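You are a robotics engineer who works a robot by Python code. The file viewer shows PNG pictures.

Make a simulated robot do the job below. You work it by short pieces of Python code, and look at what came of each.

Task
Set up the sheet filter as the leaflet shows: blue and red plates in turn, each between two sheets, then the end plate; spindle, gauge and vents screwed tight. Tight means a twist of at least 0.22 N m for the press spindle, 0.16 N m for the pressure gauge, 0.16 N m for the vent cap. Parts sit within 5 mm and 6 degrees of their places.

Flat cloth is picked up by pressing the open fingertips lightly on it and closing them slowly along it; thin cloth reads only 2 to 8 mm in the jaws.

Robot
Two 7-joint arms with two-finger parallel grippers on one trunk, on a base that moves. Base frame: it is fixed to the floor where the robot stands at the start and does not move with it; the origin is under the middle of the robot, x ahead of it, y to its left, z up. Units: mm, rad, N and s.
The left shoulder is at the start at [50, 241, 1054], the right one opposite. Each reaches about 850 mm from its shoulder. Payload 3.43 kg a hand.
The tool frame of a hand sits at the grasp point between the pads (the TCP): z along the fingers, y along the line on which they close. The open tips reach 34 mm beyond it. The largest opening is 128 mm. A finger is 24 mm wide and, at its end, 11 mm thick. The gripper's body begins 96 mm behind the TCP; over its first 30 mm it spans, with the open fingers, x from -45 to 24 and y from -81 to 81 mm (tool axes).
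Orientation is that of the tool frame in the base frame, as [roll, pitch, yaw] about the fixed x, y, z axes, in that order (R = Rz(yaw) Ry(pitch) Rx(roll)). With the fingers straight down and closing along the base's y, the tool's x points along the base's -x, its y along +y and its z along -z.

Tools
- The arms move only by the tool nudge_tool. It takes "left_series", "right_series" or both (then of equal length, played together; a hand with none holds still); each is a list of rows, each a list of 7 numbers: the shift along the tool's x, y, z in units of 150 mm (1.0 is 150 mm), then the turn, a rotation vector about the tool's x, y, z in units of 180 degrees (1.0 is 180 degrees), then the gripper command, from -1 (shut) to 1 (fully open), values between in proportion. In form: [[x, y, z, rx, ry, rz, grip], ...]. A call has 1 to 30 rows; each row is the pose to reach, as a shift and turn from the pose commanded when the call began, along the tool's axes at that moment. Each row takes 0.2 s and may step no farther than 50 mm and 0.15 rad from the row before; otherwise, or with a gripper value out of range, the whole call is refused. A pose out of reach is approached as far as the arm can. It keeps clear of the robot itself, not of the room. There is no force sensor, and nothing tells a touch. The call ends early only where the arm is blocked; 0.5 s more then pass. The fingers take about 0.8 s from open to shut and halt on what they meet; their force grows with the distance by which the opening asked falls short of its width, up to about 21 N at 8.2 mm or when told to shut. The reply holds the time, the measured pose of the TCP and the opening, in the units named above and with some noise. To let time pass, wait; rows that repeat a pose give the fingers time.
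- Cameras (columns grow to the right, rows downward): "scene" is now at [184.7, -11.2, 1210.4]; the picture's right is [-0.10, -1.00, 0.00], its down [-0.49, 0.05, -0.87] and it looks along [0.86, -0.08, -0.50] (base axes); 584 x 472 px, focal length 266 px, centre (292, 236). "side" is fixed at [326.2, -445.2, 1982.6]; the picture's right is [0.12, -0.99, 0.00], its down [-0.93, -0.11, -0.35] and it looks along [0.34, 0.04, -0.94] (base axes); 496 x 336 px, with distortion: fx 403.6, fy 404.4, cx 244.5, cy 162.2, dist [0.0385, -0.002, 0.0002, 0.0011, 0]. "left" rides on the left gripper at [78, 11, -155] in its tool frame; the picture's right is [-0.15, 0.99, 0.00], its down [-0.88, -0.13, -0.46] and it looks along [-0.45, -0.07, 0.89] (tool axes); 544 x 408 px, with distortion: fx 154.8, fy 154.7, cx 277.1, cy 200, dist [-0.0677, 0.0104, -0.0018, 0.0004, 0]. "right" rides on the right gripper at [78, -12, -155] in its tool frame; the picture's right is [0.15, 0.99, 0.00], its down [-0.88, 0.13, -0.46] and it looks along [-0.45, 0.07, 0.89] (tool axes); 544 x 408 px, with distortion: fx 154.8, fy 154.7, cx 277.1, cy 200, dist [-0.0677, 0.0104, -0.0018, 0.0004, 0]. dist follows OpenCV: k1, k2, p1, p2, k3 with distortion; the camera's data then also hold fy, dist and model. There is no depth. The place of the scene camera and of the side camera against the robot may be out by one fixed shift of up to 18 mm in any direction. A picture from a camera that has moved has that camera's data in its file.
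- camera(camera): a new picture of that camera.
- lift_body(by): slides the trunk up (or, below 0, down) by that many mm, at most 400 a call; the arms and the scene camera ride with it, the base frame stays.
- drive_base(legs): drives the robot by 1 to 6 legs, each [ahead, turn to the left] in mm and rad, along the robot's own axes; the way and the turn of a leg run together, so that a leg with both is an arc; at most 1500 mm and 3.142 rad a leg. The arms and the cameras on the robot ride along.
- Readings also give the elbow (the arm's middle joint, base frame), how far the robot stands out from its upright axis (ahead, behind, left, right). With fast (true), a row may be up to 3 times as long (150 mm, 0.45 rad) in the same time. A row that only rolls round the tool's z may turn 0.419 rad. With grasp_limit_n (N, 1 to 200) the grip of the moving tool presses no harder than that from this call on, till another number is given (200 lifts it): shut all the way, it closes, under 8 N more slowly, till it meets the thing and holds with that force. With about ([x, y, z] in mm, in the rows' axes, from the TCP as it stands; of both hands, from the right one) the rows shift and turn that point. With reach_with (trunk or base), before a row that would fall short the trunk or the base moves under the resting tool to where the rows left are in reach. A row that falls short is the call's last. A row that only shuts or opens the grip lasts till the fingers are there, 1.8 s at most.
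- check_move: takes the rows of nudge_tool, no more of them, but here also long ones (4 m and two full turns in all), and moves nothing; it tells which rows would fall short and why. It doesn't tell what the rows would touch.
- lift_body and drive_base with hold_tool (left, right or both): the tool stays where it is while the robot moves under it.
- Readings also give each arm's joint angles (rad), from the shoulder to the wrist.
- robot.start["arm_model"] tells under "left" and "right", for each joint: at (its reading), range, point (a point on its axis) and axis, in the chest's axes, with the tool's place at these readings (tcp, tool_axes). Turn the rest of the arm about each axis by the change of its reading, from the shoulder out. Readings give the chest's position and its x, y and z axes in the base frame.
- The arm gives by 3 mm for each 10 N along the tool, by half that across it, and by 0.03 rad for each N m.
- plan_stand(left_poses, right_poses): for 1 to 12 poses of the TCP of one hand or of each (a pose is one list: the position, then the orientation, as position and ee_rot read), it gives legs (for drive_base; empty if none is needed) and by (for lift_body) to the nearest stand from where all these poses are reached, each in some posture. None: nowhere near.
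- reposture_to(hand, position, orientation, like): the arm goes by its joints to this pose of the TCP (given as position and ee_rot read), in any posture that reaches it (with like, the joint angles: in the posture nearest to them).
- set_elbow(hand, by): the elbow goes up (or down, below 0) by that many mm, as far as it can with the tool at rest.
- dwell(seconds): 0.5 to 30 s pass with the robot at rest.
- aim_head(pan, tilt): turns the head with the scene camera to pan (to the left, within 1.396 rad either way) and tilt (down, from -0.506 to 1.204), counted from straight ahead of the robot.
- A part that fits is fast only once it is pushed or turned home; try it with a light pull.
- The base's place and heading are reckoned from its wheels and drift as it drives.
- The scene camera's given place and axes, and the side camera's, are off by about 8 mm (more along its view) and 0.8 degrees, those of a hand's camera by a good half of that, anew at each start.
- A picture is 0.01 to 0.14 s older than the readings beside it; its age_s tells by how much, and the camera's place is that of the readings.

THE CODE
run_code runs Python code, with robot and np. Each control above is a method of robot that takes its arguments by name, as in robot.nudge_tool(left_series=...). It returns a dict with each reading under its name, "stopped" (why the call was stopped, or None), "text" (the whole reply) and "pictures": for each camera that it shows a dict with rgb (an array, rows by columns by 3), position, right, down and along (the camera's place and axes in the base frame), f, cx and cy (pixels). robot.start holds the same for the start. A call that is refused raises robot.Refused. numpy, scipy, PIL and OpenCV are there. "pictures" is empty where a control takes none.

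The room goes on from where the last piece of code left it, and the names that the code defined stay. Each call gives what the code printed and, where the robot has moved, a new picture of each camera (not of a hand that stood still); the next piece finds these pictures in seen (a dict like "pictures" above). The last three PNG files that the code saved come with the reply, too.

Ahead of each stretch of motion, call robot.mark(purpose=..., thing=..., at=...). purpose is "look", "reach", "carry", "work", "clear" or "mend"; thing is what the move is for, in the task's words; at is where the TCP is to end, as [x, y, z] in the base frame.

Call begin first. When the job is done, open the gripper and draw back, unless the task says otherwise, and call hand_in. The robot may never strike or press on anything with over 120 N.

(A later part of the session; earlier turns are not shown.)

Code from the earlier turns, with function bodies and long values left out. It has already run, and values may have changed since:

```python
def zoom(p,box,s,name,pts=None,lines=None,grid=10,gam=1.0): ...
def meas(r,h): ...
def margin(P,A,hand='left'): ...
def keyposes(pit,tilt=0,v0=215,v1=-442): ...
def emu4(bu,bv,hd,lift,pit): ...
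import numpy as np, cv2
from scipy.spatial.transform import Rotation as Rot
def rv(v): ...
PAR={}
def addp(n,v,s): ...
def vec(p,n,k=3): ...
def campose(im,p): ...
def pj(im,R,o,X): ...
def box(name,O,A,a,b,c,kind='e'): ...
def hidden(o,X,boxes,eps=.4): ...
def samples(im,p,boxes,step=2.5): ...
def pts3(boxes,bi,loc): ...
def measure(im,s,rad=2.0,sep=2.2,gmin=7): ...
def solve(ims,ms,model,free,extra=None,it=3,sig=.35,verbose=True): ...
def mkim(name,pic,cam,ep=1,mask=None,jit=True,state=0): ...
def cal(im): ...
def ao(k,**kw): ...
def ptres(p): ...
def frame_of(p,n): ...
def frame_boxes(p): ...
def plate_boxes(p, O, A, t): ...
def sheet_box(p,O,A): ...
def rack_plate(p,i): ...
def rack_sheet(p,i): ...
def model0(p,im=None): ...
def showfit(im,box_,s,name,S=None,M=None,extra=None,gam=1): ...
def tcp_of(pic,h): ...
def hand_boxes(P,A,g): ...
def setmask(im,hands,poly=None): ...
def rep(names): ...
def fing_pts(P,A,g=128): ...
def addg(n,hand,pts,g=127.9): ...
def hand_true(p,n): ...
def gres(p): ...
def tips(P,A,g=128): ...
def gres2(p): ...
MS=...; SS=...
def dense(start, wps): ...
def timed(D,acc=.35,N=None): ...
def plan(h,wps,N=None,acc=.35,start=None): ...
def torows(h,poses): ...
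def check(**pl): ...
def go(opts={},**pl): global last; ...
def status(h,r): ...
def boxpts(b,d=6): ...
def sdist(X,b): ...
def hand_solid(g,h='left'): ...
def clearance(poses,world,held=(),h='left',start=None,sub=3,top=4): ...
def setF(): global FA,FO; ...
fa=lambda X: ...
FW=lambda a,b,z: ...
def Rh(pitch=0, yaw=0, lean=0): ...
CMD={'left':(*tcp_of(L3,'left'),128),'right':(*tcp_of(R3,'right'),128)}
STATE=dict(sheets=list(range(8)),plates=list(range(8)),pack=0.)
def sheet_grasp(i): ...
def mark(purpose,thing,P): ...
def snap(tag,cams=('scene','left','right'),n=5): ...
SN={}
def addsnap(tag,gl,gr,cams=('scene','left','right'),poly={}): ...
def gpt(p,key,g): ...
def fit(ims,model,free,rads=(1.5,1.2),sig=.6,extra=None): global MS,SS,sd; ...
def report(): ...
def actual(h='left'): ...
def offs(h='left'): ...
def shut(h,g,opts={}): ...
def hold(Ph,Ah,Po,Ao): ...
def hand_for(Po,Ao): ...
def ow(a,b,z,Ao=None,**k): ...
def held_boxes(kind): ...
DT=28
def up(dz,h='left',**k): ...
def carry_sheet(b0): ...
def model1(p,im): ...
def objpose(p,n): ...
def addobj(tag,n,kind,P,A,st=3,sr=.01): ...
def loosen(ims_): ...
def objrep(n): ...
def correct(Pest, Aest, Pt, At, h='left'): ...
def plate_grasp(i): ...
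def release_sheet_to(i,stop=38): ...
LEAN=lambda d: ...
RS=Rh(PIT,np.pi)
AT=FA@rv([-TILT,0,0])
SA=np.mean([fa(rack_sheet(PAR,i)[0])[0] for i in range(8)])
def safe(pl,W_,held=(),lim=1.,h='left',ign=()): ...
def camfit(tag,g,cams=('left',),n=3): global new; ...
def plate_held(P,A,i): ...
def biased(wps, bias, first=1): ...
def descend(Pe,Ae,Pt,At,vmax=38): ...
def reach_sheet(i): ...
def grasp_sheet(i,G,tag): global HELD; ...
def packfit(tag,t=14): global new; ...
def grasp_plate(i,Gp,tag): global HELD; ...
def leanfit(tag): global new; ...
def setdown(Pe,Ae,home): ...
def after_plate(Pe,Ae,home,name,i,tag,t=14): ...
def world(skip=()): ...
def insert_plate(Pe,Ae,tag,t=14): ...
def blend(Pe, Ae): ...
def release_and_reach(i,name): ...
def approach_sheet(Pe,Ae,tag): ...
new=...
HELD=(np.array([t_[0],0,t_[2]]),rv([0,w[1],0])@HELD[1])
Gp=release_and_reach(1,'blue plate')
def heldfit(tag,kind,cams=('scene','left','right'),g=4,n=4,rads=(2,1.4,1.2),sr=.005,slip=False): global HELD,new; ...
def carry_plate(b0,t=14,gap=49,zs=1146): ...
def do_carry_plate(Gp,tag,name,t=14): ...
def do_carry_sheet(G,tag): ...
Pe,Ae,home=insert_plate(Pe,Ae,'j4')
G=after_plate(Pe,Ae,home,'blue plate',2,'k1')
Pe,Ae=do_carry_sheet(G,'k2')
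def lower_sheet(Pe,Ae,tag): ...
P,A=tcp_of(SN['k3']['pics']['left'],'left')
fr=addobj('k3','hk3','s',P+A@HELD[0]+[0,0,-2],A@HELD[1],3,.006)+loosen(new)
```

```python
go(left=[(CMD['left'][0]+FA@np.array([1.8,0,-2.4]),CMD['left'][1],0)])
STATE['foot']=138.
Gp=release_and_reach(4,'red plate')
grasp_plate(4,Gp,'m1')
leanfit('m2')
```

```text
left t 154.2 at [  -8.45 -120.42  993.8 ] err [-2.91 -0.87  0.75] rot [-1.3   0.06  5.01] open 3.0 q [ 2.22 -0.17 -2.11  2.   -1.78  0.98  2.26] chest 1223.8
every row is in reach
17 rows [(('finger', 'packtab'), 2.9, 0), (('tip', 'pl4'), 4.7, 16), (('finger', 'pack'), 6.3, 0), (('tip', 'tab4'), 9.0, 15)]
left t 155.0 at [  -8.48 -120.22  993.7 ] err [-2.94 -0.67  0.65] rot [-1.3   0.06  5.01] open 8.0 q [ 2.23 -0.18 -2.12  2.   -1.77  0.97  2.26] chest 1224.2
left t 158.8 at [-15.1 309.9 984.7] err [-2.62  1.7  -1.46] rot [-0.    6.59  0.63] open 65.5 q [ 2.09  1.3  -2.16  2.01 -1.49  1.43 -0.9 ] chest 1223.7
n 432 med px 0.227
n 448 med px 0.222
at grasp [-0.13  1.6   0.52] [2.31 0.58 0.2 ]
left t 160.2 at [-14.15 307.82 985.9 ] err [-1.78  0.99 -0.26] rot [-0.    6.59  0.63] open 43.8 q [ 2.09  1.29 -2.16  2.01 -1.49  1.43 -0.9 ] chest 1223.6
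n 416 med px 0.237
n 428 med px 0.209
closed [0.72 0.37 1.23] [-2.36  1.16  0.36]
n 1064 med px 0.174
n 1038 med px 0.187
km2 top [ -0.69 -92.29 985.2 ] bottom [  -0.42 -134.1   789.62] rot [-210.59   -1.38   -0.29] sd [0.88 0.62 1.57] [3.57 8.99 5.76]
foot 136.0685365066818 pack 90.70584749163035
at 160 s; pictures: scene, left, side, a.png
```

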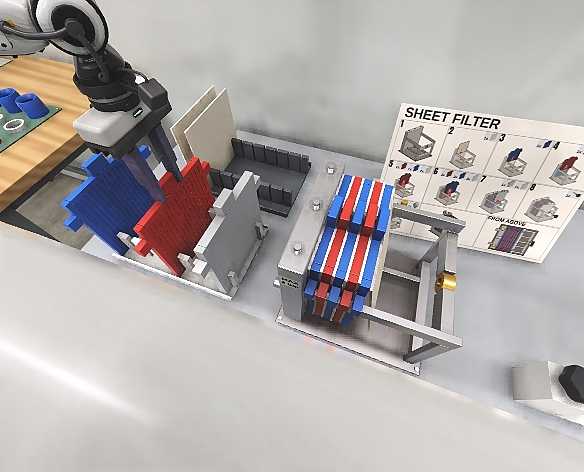

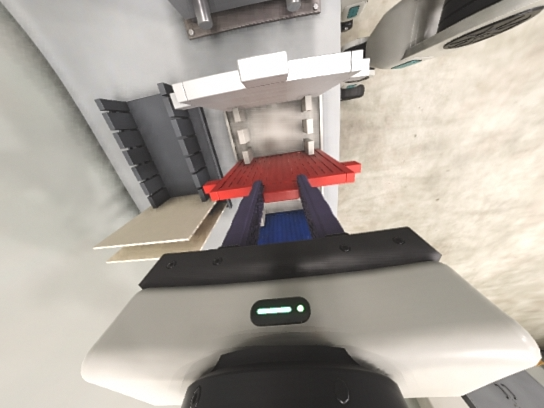

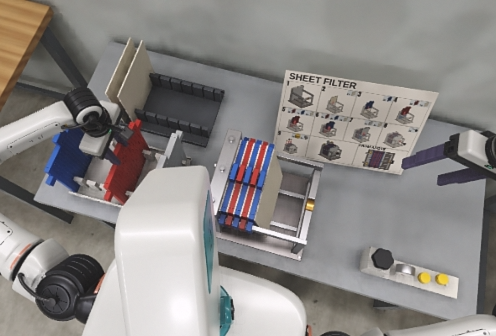

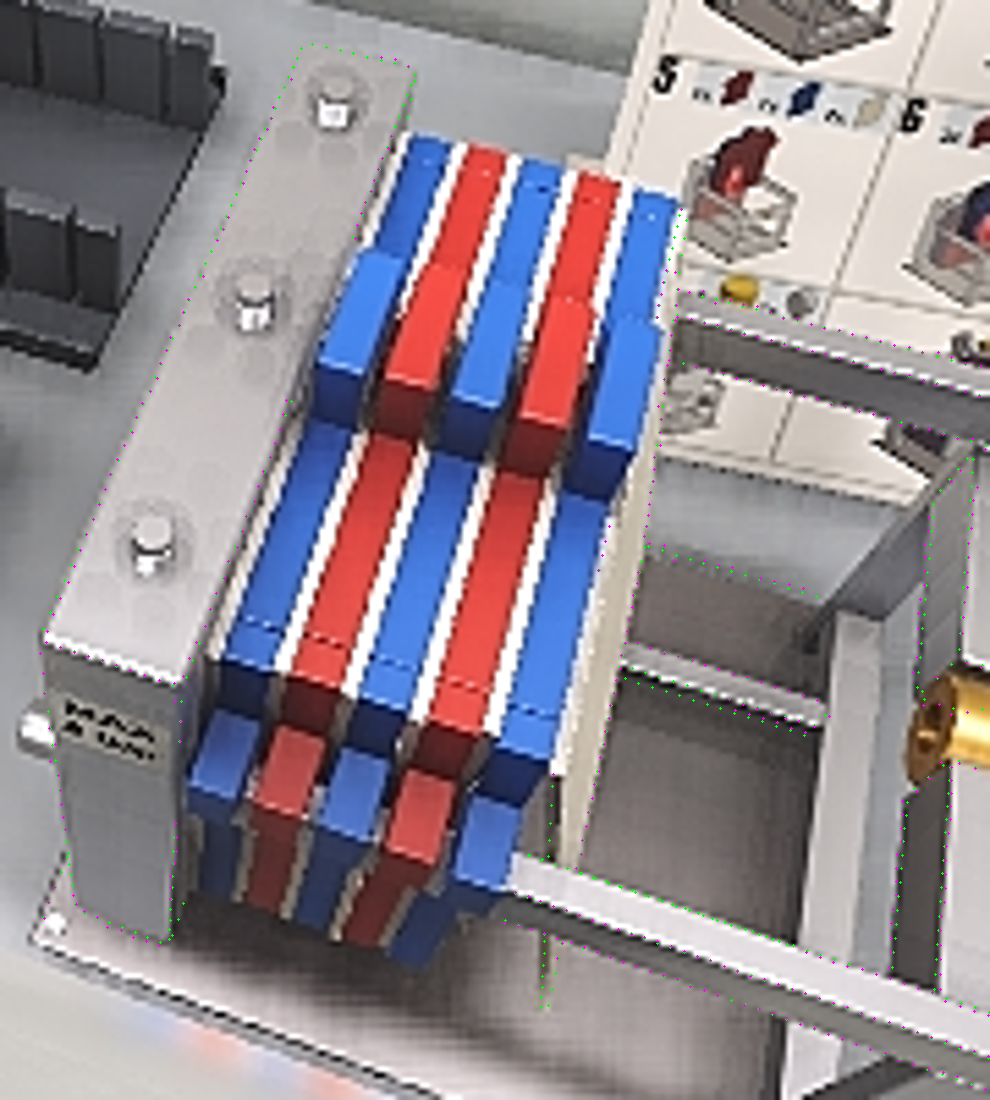

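```python
Pe,Ae=do_carry_plate(Gp,'m3','red plate')
Pe,Ae,home=insert_plate(Pe,Ae,'m4')
```

```text
every row is in reach
21 rows [(('pl', 'rail'), 13.9, 20), (('pl', 'packtab'), 19.6, 16), (('pl', 'stud'), 21.3, 13), (('pl', 'head'), 34.1, 13)]
left t 164.9 at [  -0.67 -151.77 1188.5 ] err [-1.97  0.43  2.27] rot [-0.66  1.41  0.63] open 43.8 q [ 2.28 -0.12 -1.83  1.21 -0.8   1.55 -0.34] chest 1223.7
by pose data [  -1.56 -149.73 1150.56] [1.01 1.52 1.32]
slip scores [39.1   7.01  0.    0.42  1.29  1.43  1.42]
n 1549 med px 0.161
n 1545 med px 0.161
n 1535 med px 0.171
hm3 top [  -0.4  -149.1  1150.75] bottom [   0.12 -149.57  950.75] rot [-2.33 -2.57  0.77] sd [0.31 0.25 0.37] [1.37 1.8  1.26]
ea -1.7734742527227012
left t 167.5 at [  -0.36 -106.12 1028.4 ] err [-2.06 -3.03  0.83] rot [-6.99  1.03  1.4 ] open 43.8 q [ 2.08  0.01 -2.01  1.59 -1.02  1.18 -0.21] chest 1223.8
by pose data [  -2.45 -101.78  989.11] [-2.88  5.16  1.09]
n 1486 med px 0.172
n 1469 med px 0.184
n 1465 med px 0.175
hm4 top [  -0.91 -101.67  989.48] bottom [  -0.83 -103.07  789.48] rot [-7.   -0.38  0.12] sd [0.47 0.32 0.56] [2.89 4.24 3.16]
home -101.70584749163035
at 168 s; pictures: scene, left, side, b.png
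```

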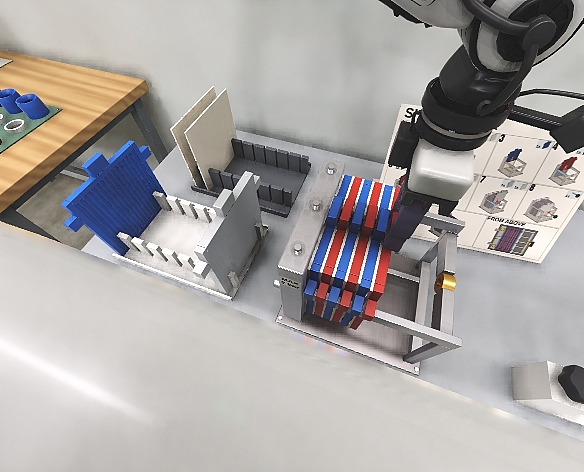

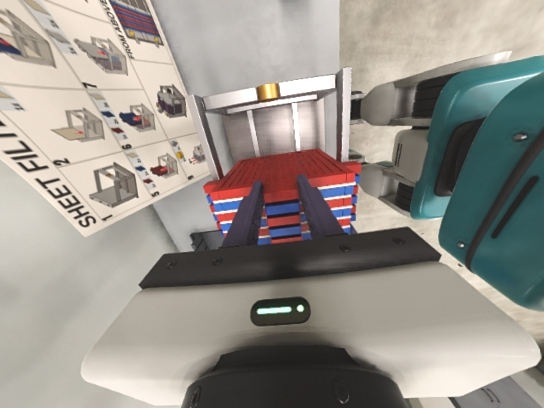

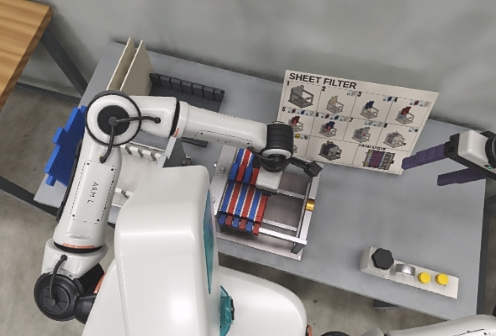

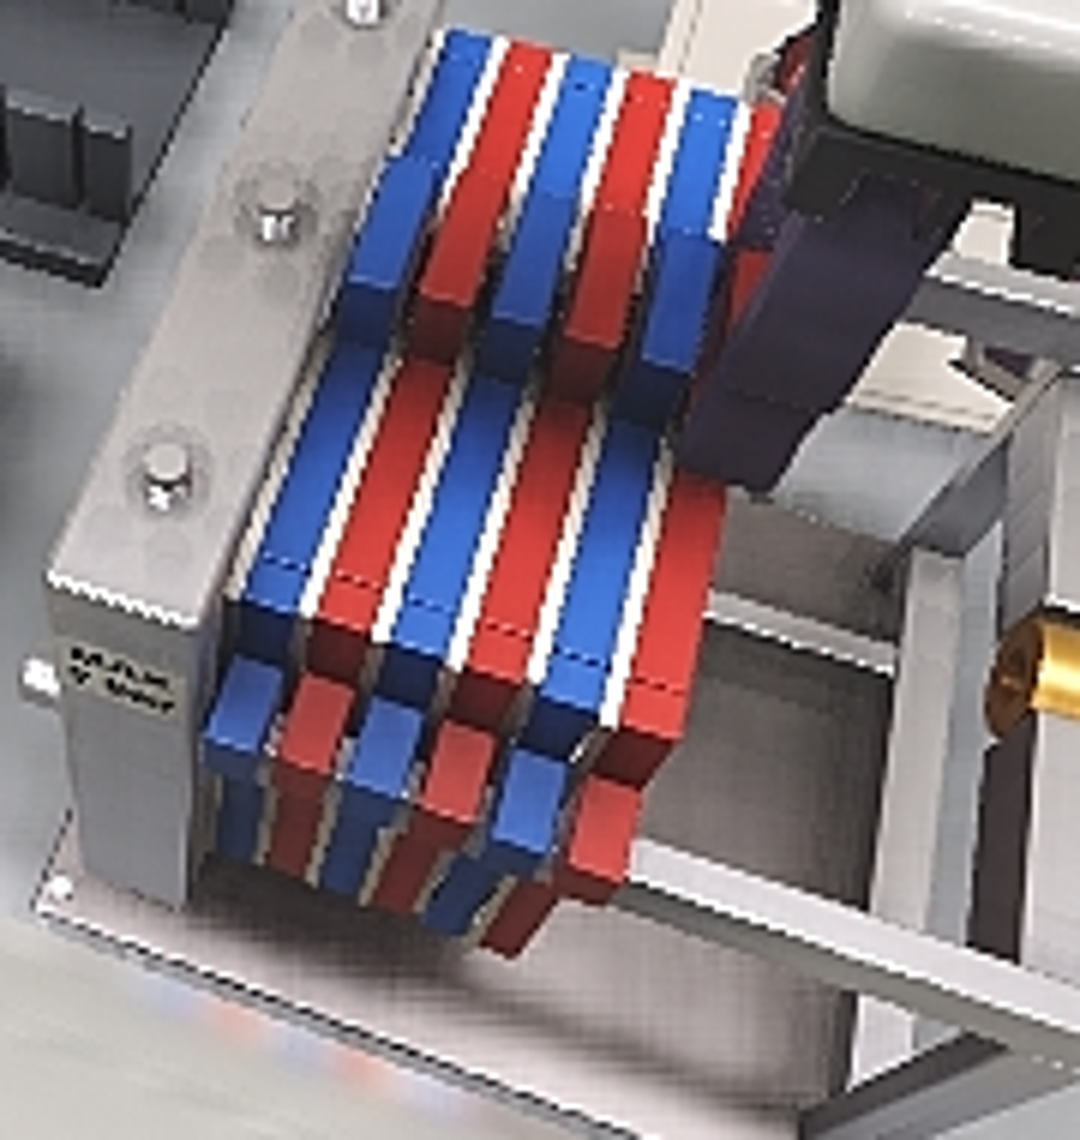

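```python
G=after_plate(Pe,Ae,home,'red plate',1,'n1')
Pe,Ae=do_carry_sheet(G,'n2')
showfit(new[2],(320,70,480,210),7,'a.png',SS[2],MS[2])
```

```text
left t 168.5 at [   1.09 -103.25 1025.8 ] err [-1.33  0.48 -0.89] rot [-6.99  1.03  1.4 ] open 61.8 q [ 2.08  0.01 -2.01  1.59 -1.02  1.18 -0.21] chest 1223.7
every row is in reach
19 rows [(('finger', 'sheet0'), 5.3, 18), (('tip', 'sheet1'), 7.0, 18), (('finger', 'sheet1'), 7.3, 18), (('tip', 'sheet0'), 13.4, 17)]
left t 172.7 at [242.47 381.7  950.9 ] err [-0.54 -1.2  -1.36] rot [-1.64 -3.   -0.34] open 19.9 q [ 1.8   0.95 -2.19  1.28 -1.5   0.67  0.35] chest 1221.8
n 80 med px 0.236
n 81 med px 0.202
at grasp [ 0.43 -0.12  0.09] [ 0.39 -3.97 -1.08]
left t 173.5 at [242.53 381.31 950.9 ] err [-0.48 -1.59 -1.36] rot [-3.5  -3.   -1.49] open 3.2 q [ 1.8   0.95 -2.19  1.28 -1.5   0.67  0.35] chest 1221.8
n 44 med px 0.577
n 41 med px 0.234
closed [1.57 0.81 1.05] [ 0.57 -6.33 -2.25]
n 1247 med px 0.179
n 1232 med px 0.181
kn1p top [  -0.6  -101.79  989.32] bottom [  -0.64 -102.42  789.33] rot [-3.11  0.23  1.45] sd [0.47 0.25 0.48] [4.25 4.07 2.98]
pack 108.79395953876026
every row is in reach
22 rows [(('finger', 'sheet0'), 15.7, 0), (('sh', 'rail'), 17.3, 21), (('tip', 'sheet0'), 23.4, 1), (('sh', 'packtab'), 25.6, 18)]
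left t 178.3 at [  -7.55 -135.78 1156.  ] err [-2.12 -0.54  0.96] rot [ 2.63  1.92 -2.15] open 3.2 q [ 2.44 -0.01 -1.83  1.85 -1.35  1.19  1.83] chest 1222.8
by pose data [   2.06 -136.53 1151.97] [-65.97  -6.01  -1.88]
slip scores [32.   28.    1.32  1.31  0.42  0.43  0.43]
n 1283 med px 0.145
n 1281 med px 0.12
n 1274 med px 0.103
hn2 top [   1.86 -136.25 1153.2 ] bottom [   2.99 -150.2   953.69] rot [-69.78  -5.66  -0.67] sd [0.58 0.46 0.69] [2.6  3.32 3.09]
at 178 s; pictures: scene, left, side, b.png, a.png
```

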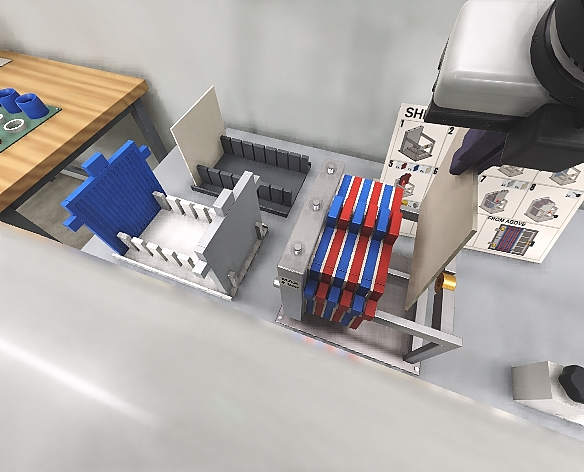

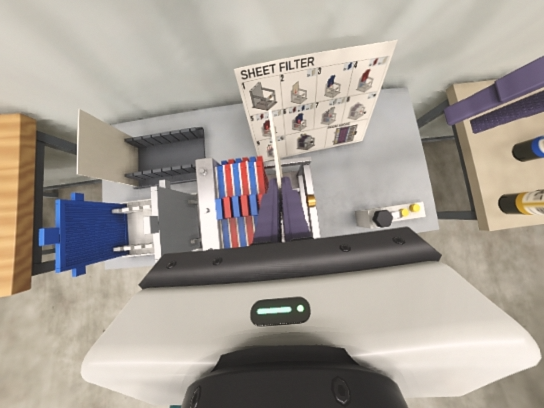

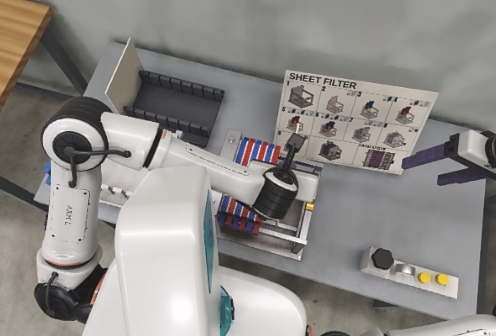

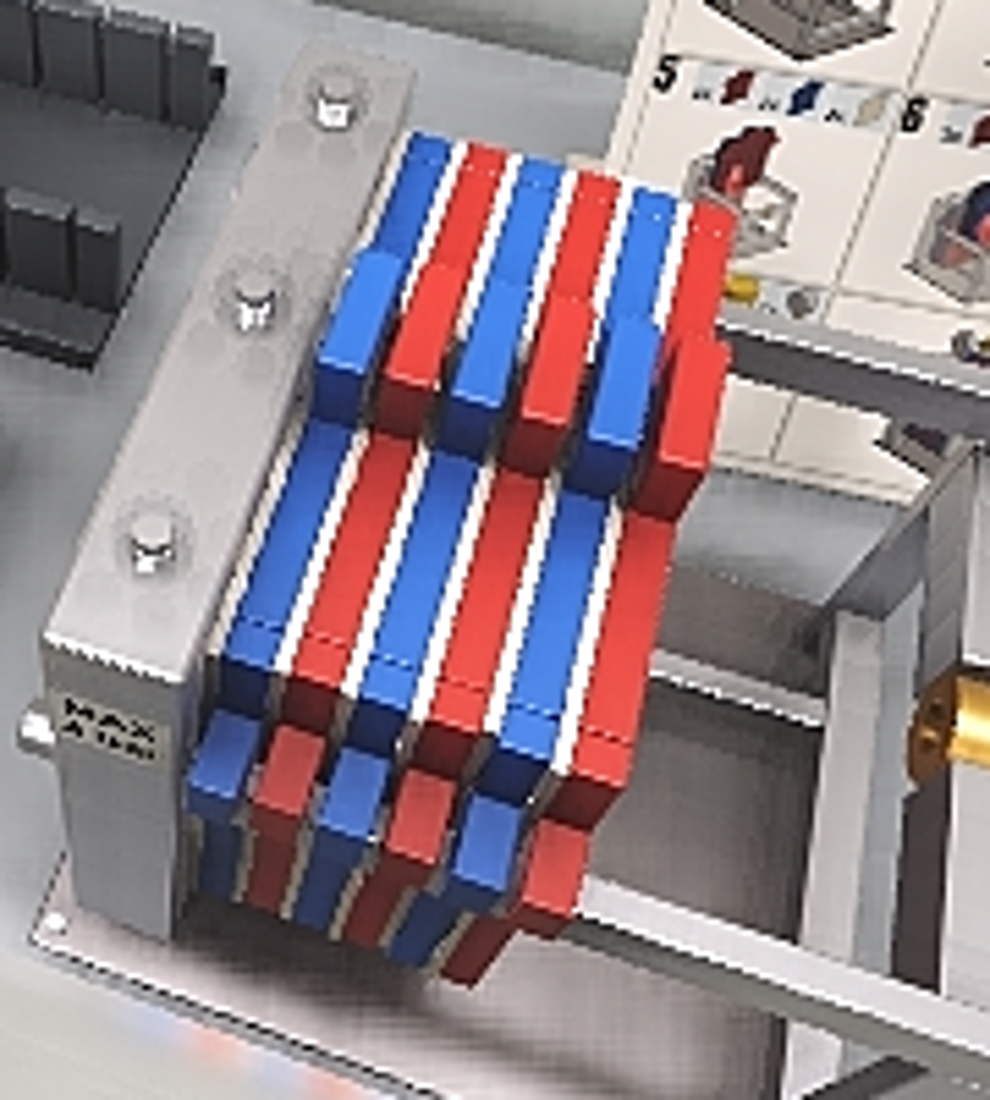

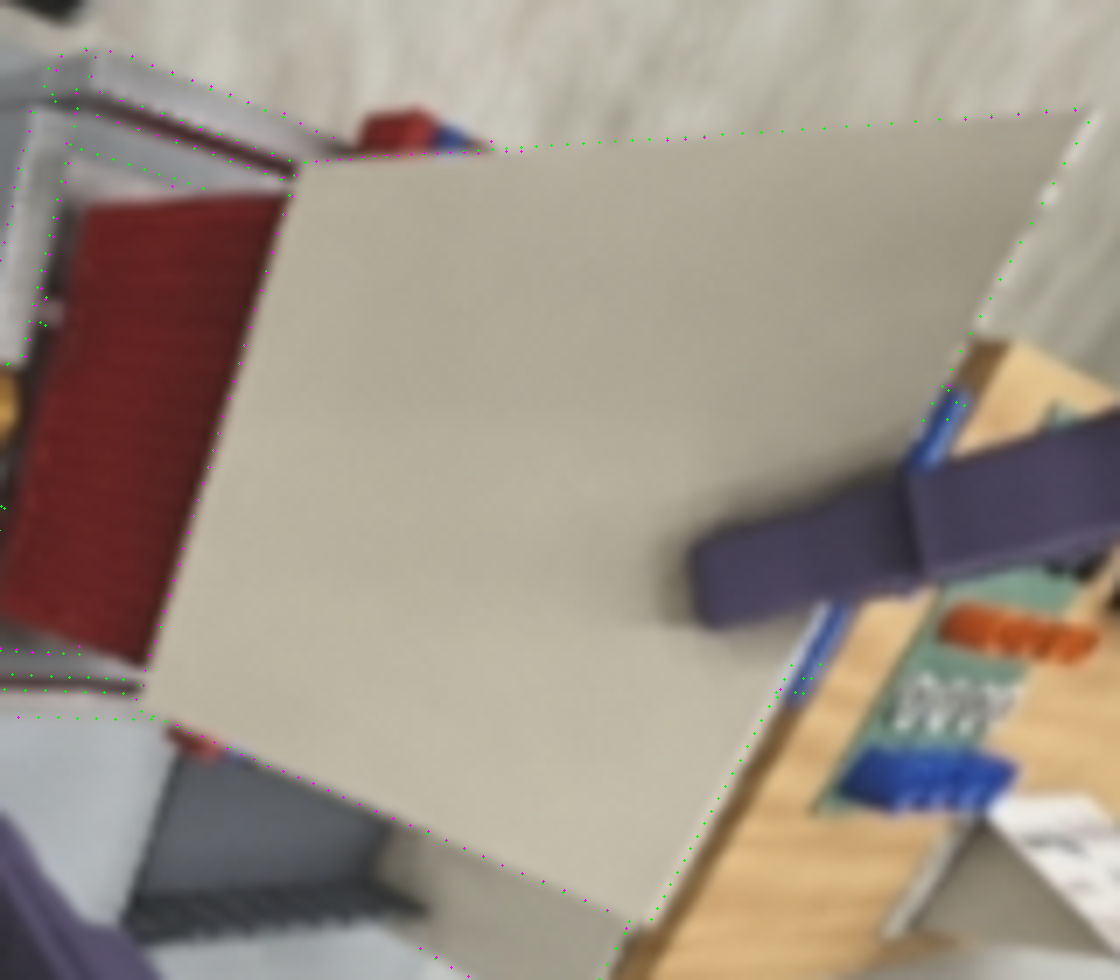

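```python
def lower_sheet(Pe,Ae,tag):
    global HELD
    bt=-DT-STATE['pack']-1.2
    assert abs(fa(Pe)[0])<4 and abs(fa(Pe+Ae@[0,0,-200.])[0])<4.5
    P,A=actual();Pr=(P+meas(last,'left')[0])/2;ez=Pr[2]-CMD['left'][0][2];print('ez',ez)
    HELD=(hold(Pr,A,Pe,Ae)[0]*[1,0,1],HELD[1])
    pl=plan('left',descend(Pe,Ae,FW(.5,bt,989.4+.6*(ez-.3)),AT));c=check(left=pl);print(c);assert c=='every row is in reach'
    go(left=pl)
    Pe,Ae=heldfit(tag,'s',cams=('left','right','scene'),n=3)
    top=fa(Pe);bot=fa(Pe+Ae@[0,0,-200.]);STATE['foot']=float(-bot[1]+2.2)
    assert abs(bot[2]-790)<2.6 and abs(bot[0])<3 and top[1]-bot[1]>10 and top[1]<bt+3.5,(top,bot)
BPG=[2.5,-.6,.8,0,-3,0]
lower_sheet(*blend(Pe,Ae),'n3')
Gp=release_and_reach(0,'blue plate')
grasp_plate(0,Gp,'o1')
leanfit('o2')
```

```text
ez 1.4432967993268448
every row is in reach
left t 180.4 at [  -8.54 -138.37  992.8 ] err [-1.77 -1.5   0.84] rot [-0.08 -1.    3.48] open 3.2 q [ 2.18 -0.21 -2.08  1.94 -1.77  1.02  2.24] chest 1223.3
by pose data [  -0.44 -139.64  989.84] [-74.86  -0.85   5.86]
n 1252 med px 0.172
n 1250 med px 0.176
n 1244 med px 0.175
hn3 top [  -0.03 -138.16  989.27] bottom [   0.15 -153.49  789.86] rot [-76.74  -0.65   6.72] sd [1.05 0.41 1.54] [2.97 4.84 3.93]
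every row is in reach
20 rows [(('finger', 'packtab'), 2.3, 0), (('tip', 'pl0'), 4.7, 19), (('finger', 'pack'), 5.1, 0), (('tip', 'tab0'), 9.0, 18)]
left t 181.1 at [  -8.71 -137.99  992.2 ] err [-1.93 -1.12  0.24] rot [-0.08 -1.    3.48] open 8.4 q [ 2.18 -0.21 -2.08  1.94 -1.77  1.02  2.24] chest 1223.1
left t 185.6 at [-14.89 473.29 983.7 ] err [-2.46 -1.97 -2.46] rot [ 2.    0.4  -2.37] open 65.5 q [ 2.07  1.51 -2.11  1.65 -1.55  1.53 -1.45] chest 1223.8
n 162 med px 0.232
n 162 med px 0.174
at grasp [-0.28 -1.68 -0.42] [ 3.39  1.85 -4.09]
left t 186.9 at [-15.39 475.74 985.3 ] err [-3.2  -0.95 -0.86] rot [ 0.    0.41 -2.37] open 44.0 q [ 2.07  1.51 -2.11  1.64 -1.54  1.53 -1.45] chest 1223.8
n 159 med px 0.183
n 157 med px 0.192
closed [-0.2  -0.18 -0.31] [ 3.95 -1.99 -3.2 ]
n 919 med px 0.197
n 901 med px 0.195
ko2 top [   0.03 -110.9   985.75] bottom [  -0.1  -151.84  789.99] rot [-206.17    0.65   -0.07] sd [1.   1.12 1.82] [ 5.25 10.93  8.59]
foot 153.8088716452528 pack 108.79395953876026
at 187 s; pictures: scene, left, side, a.png
```

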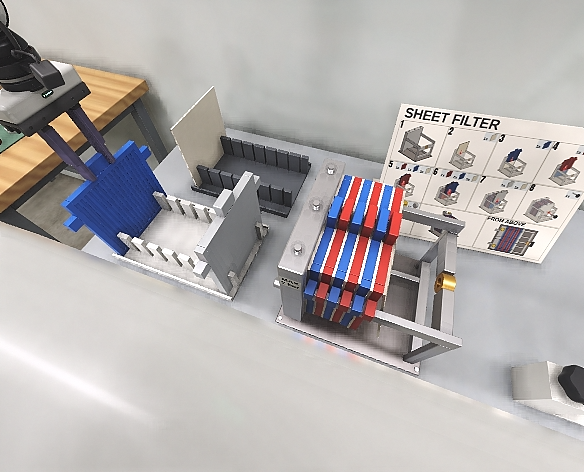

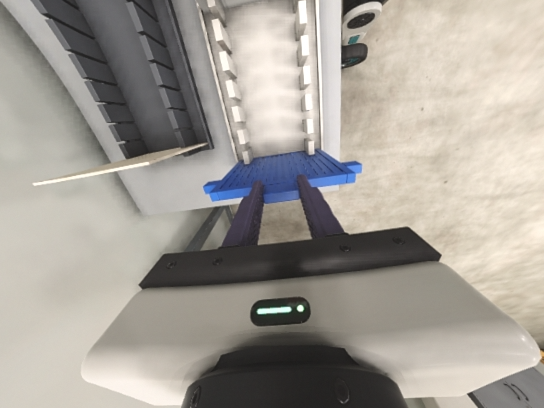

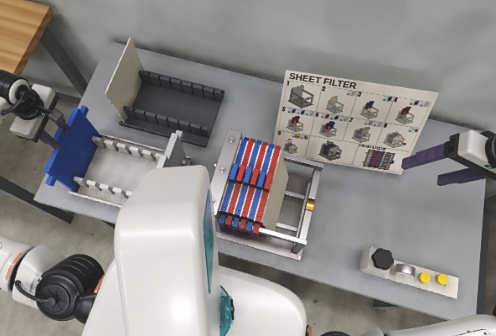

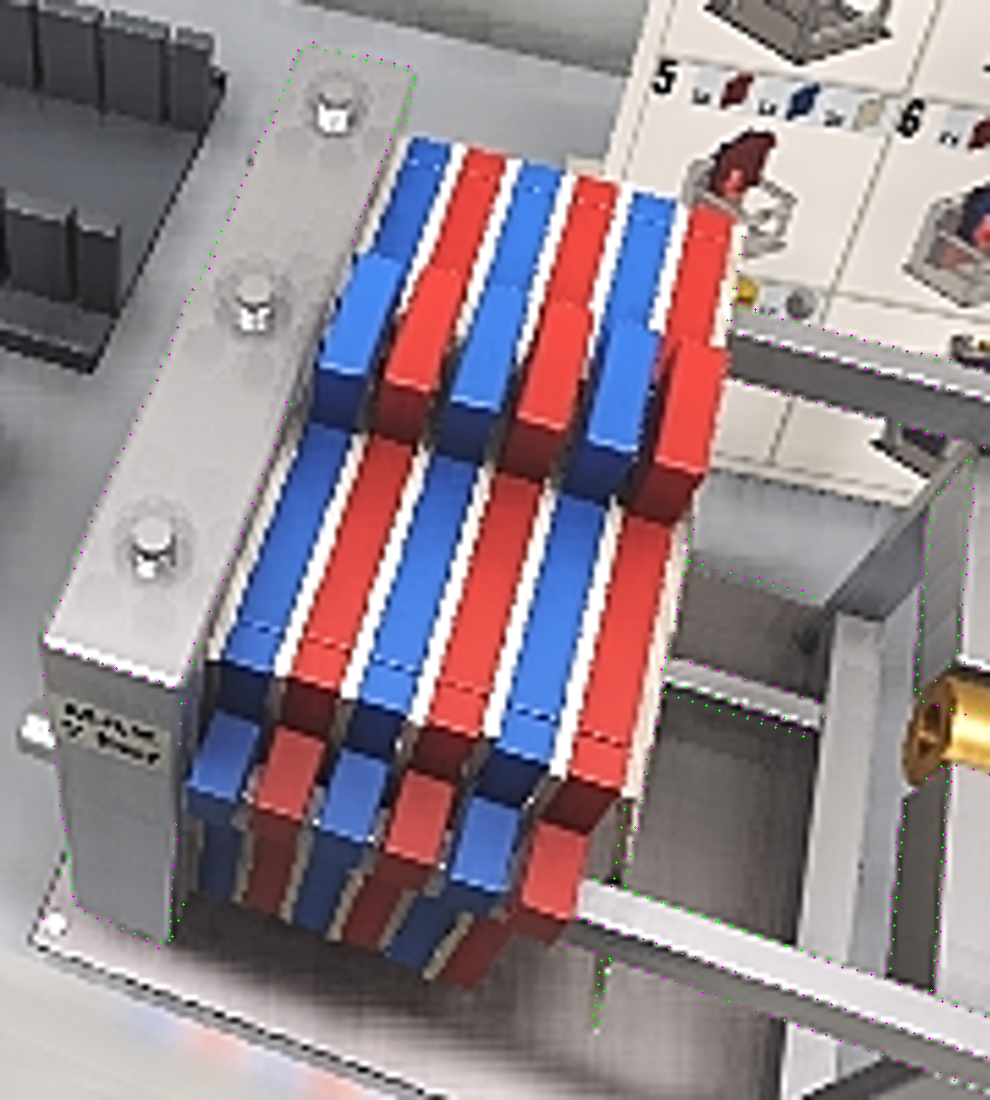

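```python
_cp=carry_plate
def carry_plate(b0,t=14,gap=49,zs=1146):
    bt=-(STATE['pack']+gap+t/2)
    return [up(70,v=26),up(115,r=42),ow(25,b0-130,1205,r=90),ow(45,130,1234,r=60),ow(15,bt+10,1234,r=45),ow(0,bt,1190,r=20),ow(0,bt,zs,v=30)]
Pe,Ae=do_carry_plate(Gp,'o3','blue plate')
carry_plate=_cp
Pe,Ae,home=insert_plate(Pe,Ae,'o4')
```

```text
every row is in reach
23 rows [(('pl', 'rail'), 13.9, 22), (('pl', 'packtab'), 19.4, 18), (('pl', 'stud'), 21.3, 15), (('pl', 'head'), 34.1, 15)]
left t 191.9 at [   1.13 -171.34 1182.5 ] err [-0.17 -0.85 -2.19] rot [-3.93  1.41 -1.38] open 44.0 q [ 2.2  -0.18 -1.75  1.13 -0.89  1.6  -0.31] chest 1223.6
by pose data [   0.61 -167.33 1146.34] [-1.96  2.07 -1.67]
slip scores [40.82  4.41  0.    0.    0.    1.32  1.33]
n 1343 med px 0.175
n 1307 med px 0.181
n 1297 med px 0.189
ho3 top [   1.33 -167.62 1146.86] bottom [   0.65 -167.5   946.86] rot [0.6  3.4  1.83] sd [0.3  0.27 0.36] [1.51 1.69 1.27]
ea -0.04952658894823547
left t 194.7 at [   0.03 -122.67 1029.  ] err [-0.76 -1.83 -0.93] rot [-7.32  6.01 -1.56] open 44.0 q [ 2.03 -0.02 -1.94  1.53 -1.07  1.24 -0.19] chest 1222.2
by pose data [  -1.29 -119.71  992.87] [-7.69  2.22 -2.36]
n 1163 med px 0.178
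n 1152 med px 0.18
n 1142 med px 0.187
ho4 top [  -0.11 -119.65  992.99] bottom [  -0.48 -120.79  792.99] rot [-5.74  1.86 -0.81] sd [0.44 0.34 0.55] [2.92 4.03 3.26]
home -119.79395953876026
at 195 s; pictures: scene, left, side, b.png
```

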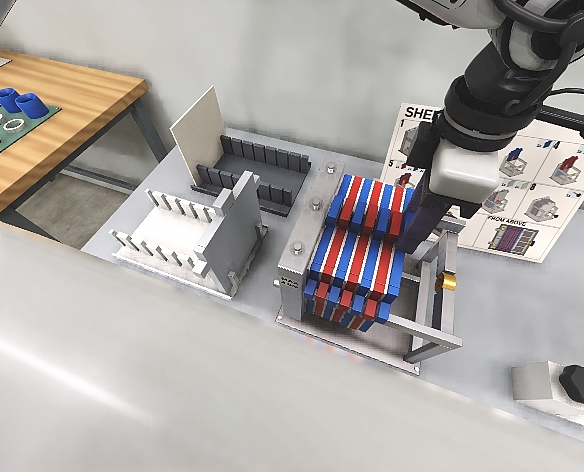

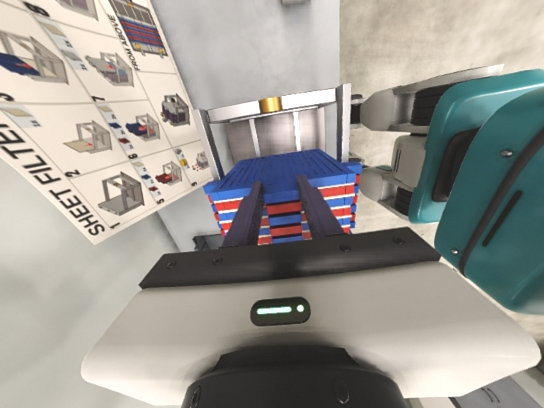

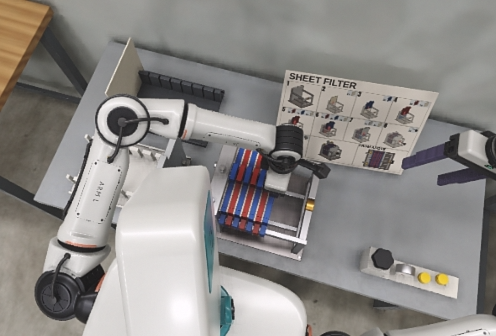

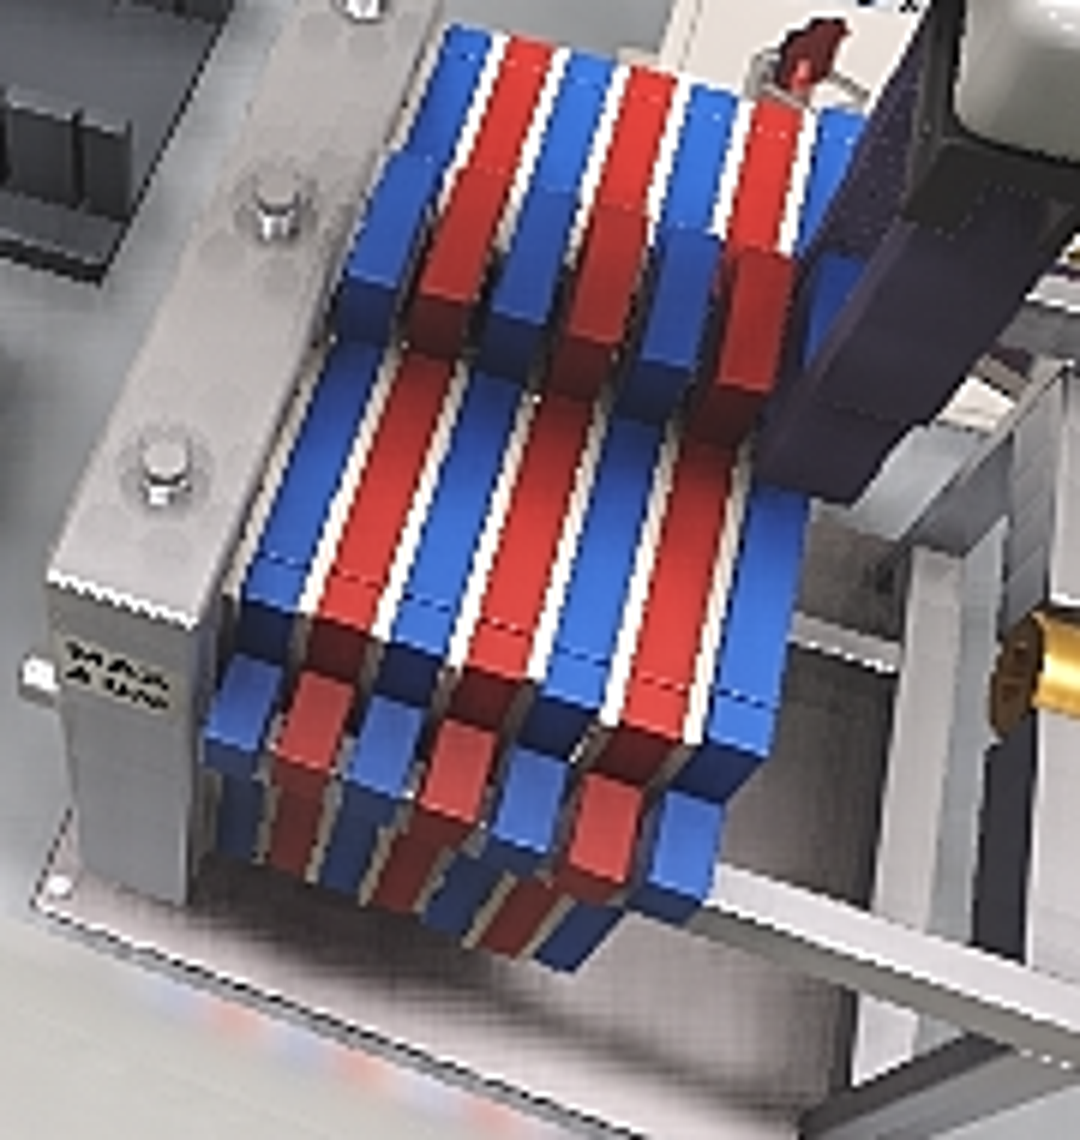

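```python
def grasp_sheet(i,G,tag):
    global HELD
    P,A=camfit(tag,20);P=(2*P+meas(last,'left')[0])/3;e=(P-G)@FA;er=Rot.from_matrix(A@RS.T).as_rotvec()@FA;print('at grasp',e,er*1000)
    assert np.abs(e).max()<6
    P0,A0,_=CMD['left']
    if abs(e[1])>1.2: P1=P0+FA@np.array([0,-e[1]*.85,0]);go(left=[(P1,A0,20),(P1,A0,0)])
    else: go(left=[(P0,A0,0)])
    assert 1.5<last['left_opening']<5
    STATE['sheets'].remove(i)
    P2,A2=actual();e=((P+P2)/2-G)@FA;er=(er+Rot.from_matrix(A2@RS.T).as_rotvec()@FA)/2;print('closed',e,er*1000)
    HELD=hold(G+FA@np.array([e[0],0,e[2]]),FA@rv([0,er[1],0])@FA.T@RS,FW(SA,fa(G)[1],PAR['st']),FA)
BS=[2.,1.3,1.3,3,-2,1];BS2=[2.2,1.,0,0,-5,1]
G=after_plate(Pe,Ae,home,'blue plate',0,'p1')
Pe,Ae=do_carry_sheet(G,'p2')
showfit(new[2],(320,70,480,210),7,'a.png',SS[2],MS[2])
```

```text
left t 195.6 at [   1.05 -122.71 1026.8 ] err [ 0.17 -1.12  1.26] rot [1.67 3.8  0.45] open 61.6 q [ 2.02 -0.03 -1.95  1.53 -1.07  1.24 -0.19] chest 1222.3
every row is in reach
20 rows [(('tip', 'sheet0'), 6.6, 18), (('finger', 'sheet0'), 6.9, 19), (('tip', 'packear'), 39.9, 0), (('bar', 'sheet0'), 63.5, 19)]
left t 200.0 at [242.03 421.96 950.1 ] err [-0.37  0.76 -2.16] rot [-0.8   6.    4.19] open 20.7 q [ 1.77  0.97 -2.17  1.16 -1.38  0.68  0.17] chest 1222.1
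n 40 med px 0.137
n 40 med px 0.1
at grasp [ 1.47  1.36 -0.86] [3.35 3.34 5.53]
left t 200.9 at [241.16 421.72 950.6 ] err [-1.24  1.67 -1.66] rot [-6.07  2.99 -0.04] open 3.2 q [ 1.77  0.98 -2.17  1.17 -1.38  0.68  0.16] chest 1222.0
closed [ 1.04  0.19 -0.57] [1.43 3.09 2.89]
n 996 med px 0.186
n 979 med px 0.19
kp1p top [   1.26 -119.88  989.52] bottom [   1.18 -119.58  789.52] rot [1.48 0.41 1.76] sd [0.46 0.25 0.46] [4.74 3.91 2.98]
pack 126.88050034141975
every row is in reach
23 rows [(('sh', 'rail'), 17.0, 22), (('sh', 'packtab'), 26.1, 19), (('sh', 'stud'), 30.6, 15), (('sh', 'pack'), 37.2, 22)]
left t 205.9 at [ -11.29 -155.54 1154.6 ] err [-4.54 -1.1   1.18] rot [0.23 5.43 4.44] open 3.2 q [ 2.48 -0.09 -1.86  1.78 -1.27  1.14  1.8 ] chest 1223.9
by pose data [  -1.74 -156.77 1150.2 ] [-69.77   3.98   4.54]
slip scores [ 0.   32.98 31.93 18.    0.74  0.76  0.44]
n 917 med px 0.162
n 894 med px 0.159
n 890 med px 0.154
hp2 top [  -1.41 -155.55 1146.17] bottom [  -2.41 -169.95  946.69] rot [-72.06   5.18   5.01] sd [0.58 0.42 0.55] [2.34 2.98 2.67]
SLIPPED [ 4.12 -1.5  11.13] [5.86 0.   7.59]
at 206 s; pictures: scene, left, side, b.png, a.png
```

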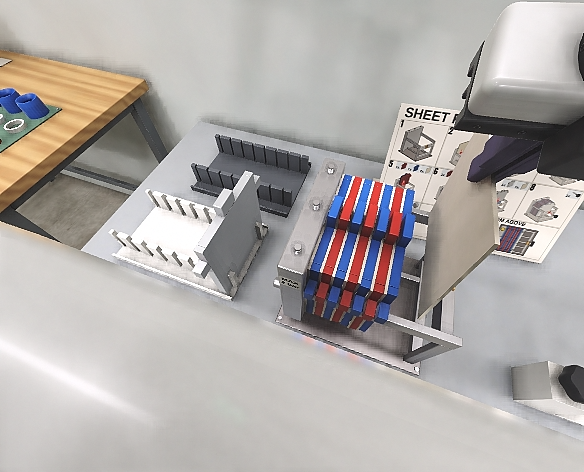

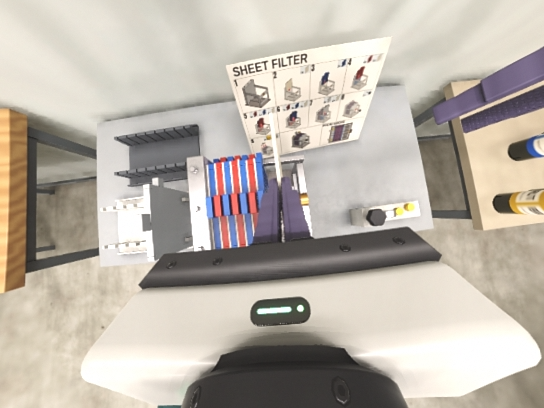

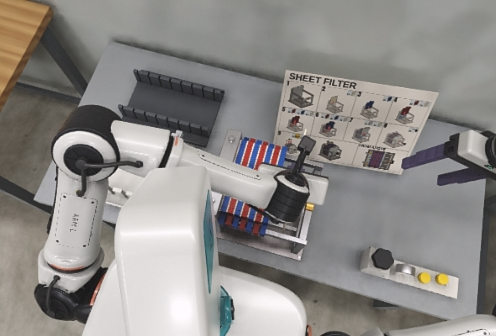

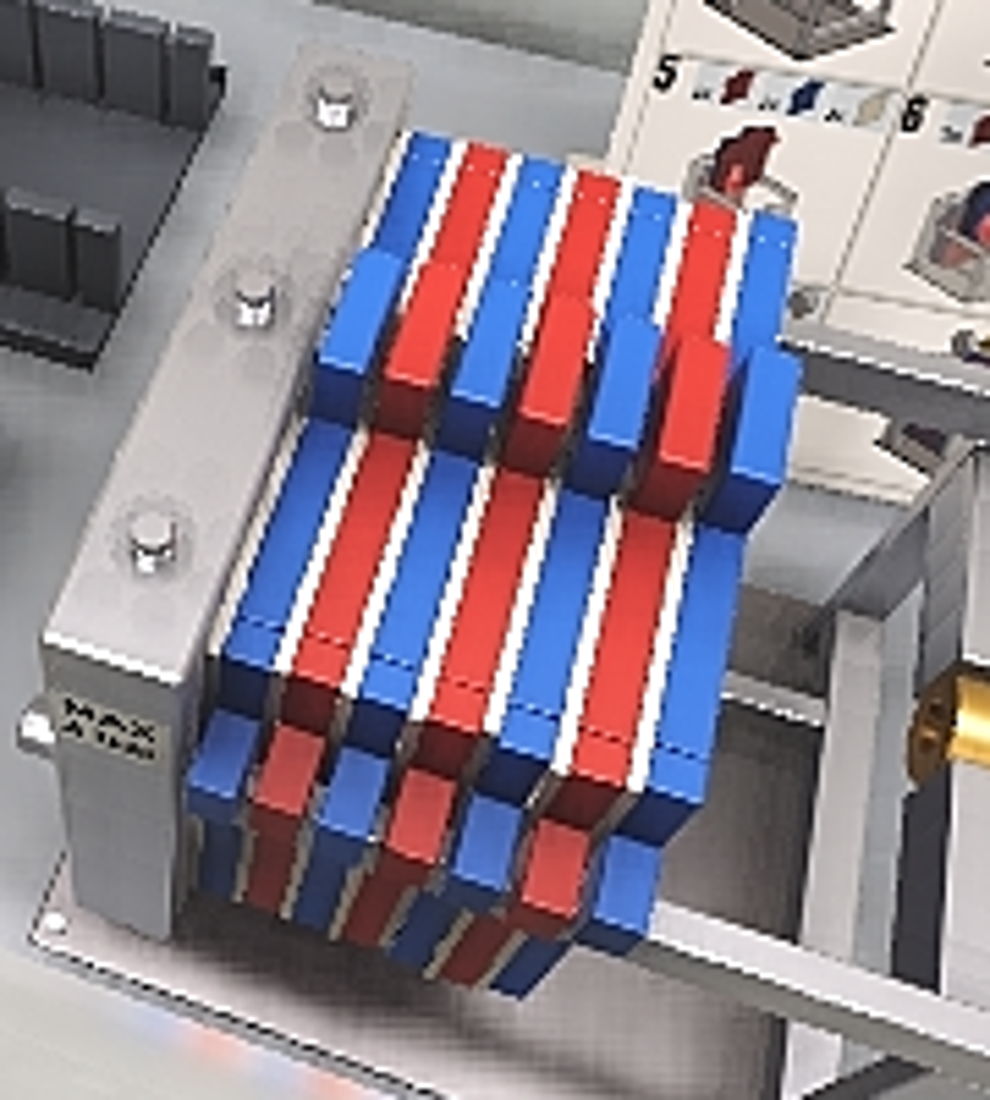

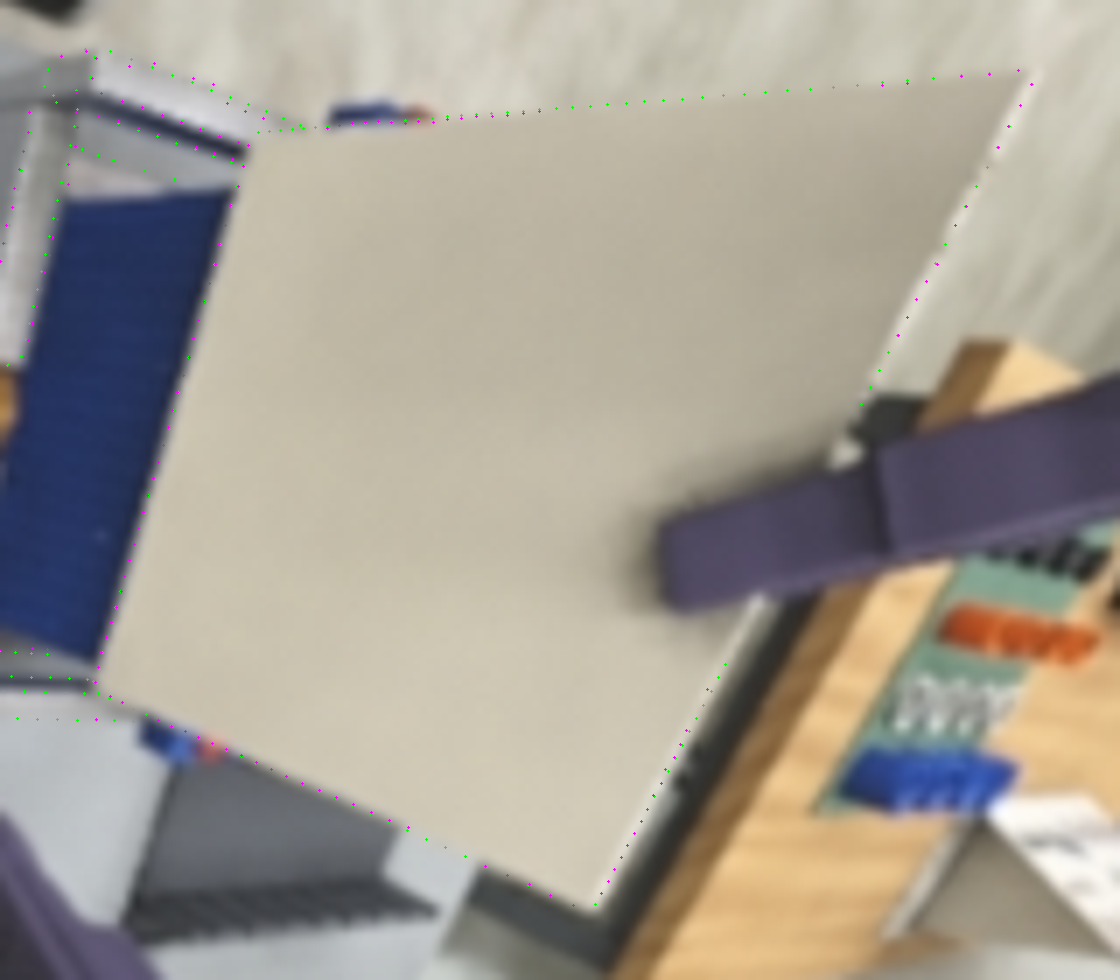

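```python
def lower_sheet(Pe,Ae,tag,at=.5):
    global HELD
    bt=-DT-STATE['pack']-1.2
    assert abs(fa(Pe)[0])<4 and abs(fa(Pe+Ae@[0,0,-200.])[0])<4.5
    P,A=actual();Pr=(P+meas(last,'left')[0])/2;ez=Pr[2]-CMD['left'][0][2];print('ez',ez)
    HELD=(hold(Pr,A,Pe,Ae)[0]*[1,0,1],HELD[1])
    pl=plan('left',descend(Pe,Ae,FW(at,bt,989.4+.6*(ez-.3)),FA@rv([0,.002,0])@FA.T@AT));c=check(left=pl);print(c);assert c=='every row is in reach'
    go(left=pl)
    Pe,Ae=heldfit(tag,'s',cams=('left','right','scene'),n=3)
    top=fa(Pe);bot=fa(Pe+Ae@[0,0,-200.]);STATE['foot']=float(-bot[1]+2.2)
    assert abs(bot[2]-790)<2.6 and abs(bot[0])<3 and top[1]-bot[1]>10 and top[1]<bt+3.5,(top,bot)
lower_sheet(*blend(Pe,Ae),'p3',0.)
OFFB=-2.;BPG=[2.5,1.,.8,0,-3,0]
Gp=release_and_reach(7,'end plate')
grasp_plate(7,Gp,'q1')
leanfit('q2')
zoom(SN['q1c']['pics']['left'],(180,90,380,260),6,'b.png',grid=0)
```

```text
ez 0.7077976974628655
every row is in reach
left t 207.8 at [  -7.86 -155.49  998.6 ] err [-2.5  -0.52  1.72] rot [ 1.08  0.89 -1.16] open 3.2 q [ 2.18 -0.25 -2.06  1.87 -1.71  1.03  2.18] chest 1224.1
by pose data [   0.58 -157.76  991.22] [-70.77  -4.94  -2.54]
n 961 med px 0.198
n 948 med px 0.191
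n 945 med px 0.195
hp3 top [   0.72 -156.69  990.98] bottom [   1.66 -170.51  791.46] rot [-69.17  -4.82  -3.54] sd [0.92 0.43 1.52] [3.19 4.74 3.92]
every row is in reach
17 rows [(('finger', 'packtab'), 2.6, 0), (('tip', 'pl7'), 4.7, 16), (('tip', 'tab7'), 9.0, 15), (('finger', 'pack'), 9.1, 0)]
left t 208.6 at [  -8.11 -157.05  996.9 ] err [-2.75 -2.08  0.02] rot [4.48 1.02 2.94] open 8.4 q [ 2.18 -0.25 -2.06  1.87 -1.71  1.03  2.18] chest 1223.9
left t 212.4 at [-14.96 186.28 984.6 ] err [-2.45  2.03 -1.56] rot [2.   4.59 0.63] open 66.3 q [ 2.    0.97 -2.08  2.1  -1.44  1.33 -0.52] chest 1222.1
n 330 med px 0.217
n 332 med px 0.209
at grasp [0.36 2.56 0.55] [ 6.92  1.65 -1.13]
left t 213.7 at [-15.74 183.01 985.2 ] err [-2.92  0.93 -0.96] rot [ 2.   -0.59  0.63] open 44.1 q [ 1.99  0.96 -2.07  2.11 -1.44  1.33 -0.5 ] chest 1222.1
n 345 med px 0.27
n 357 med px 0.248
closed [-0.17 -0.98  1.07] [ 5.12 -2.75 -2.39]
n 623 med px 0.241
n 614 med px 0.21
kq2 top [   1.07 -129.22  985.64] bottom [   0.74 -169.04  789.64] rot [-200.44    1.86    1.85] sd [0.87 0.55 1.56] [ 5.48 11.76  5.84]
foot 171.1641393249702 pack 126.88050034141975
at 214 s; pictures: scene, left, side, a.png, b.png
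```

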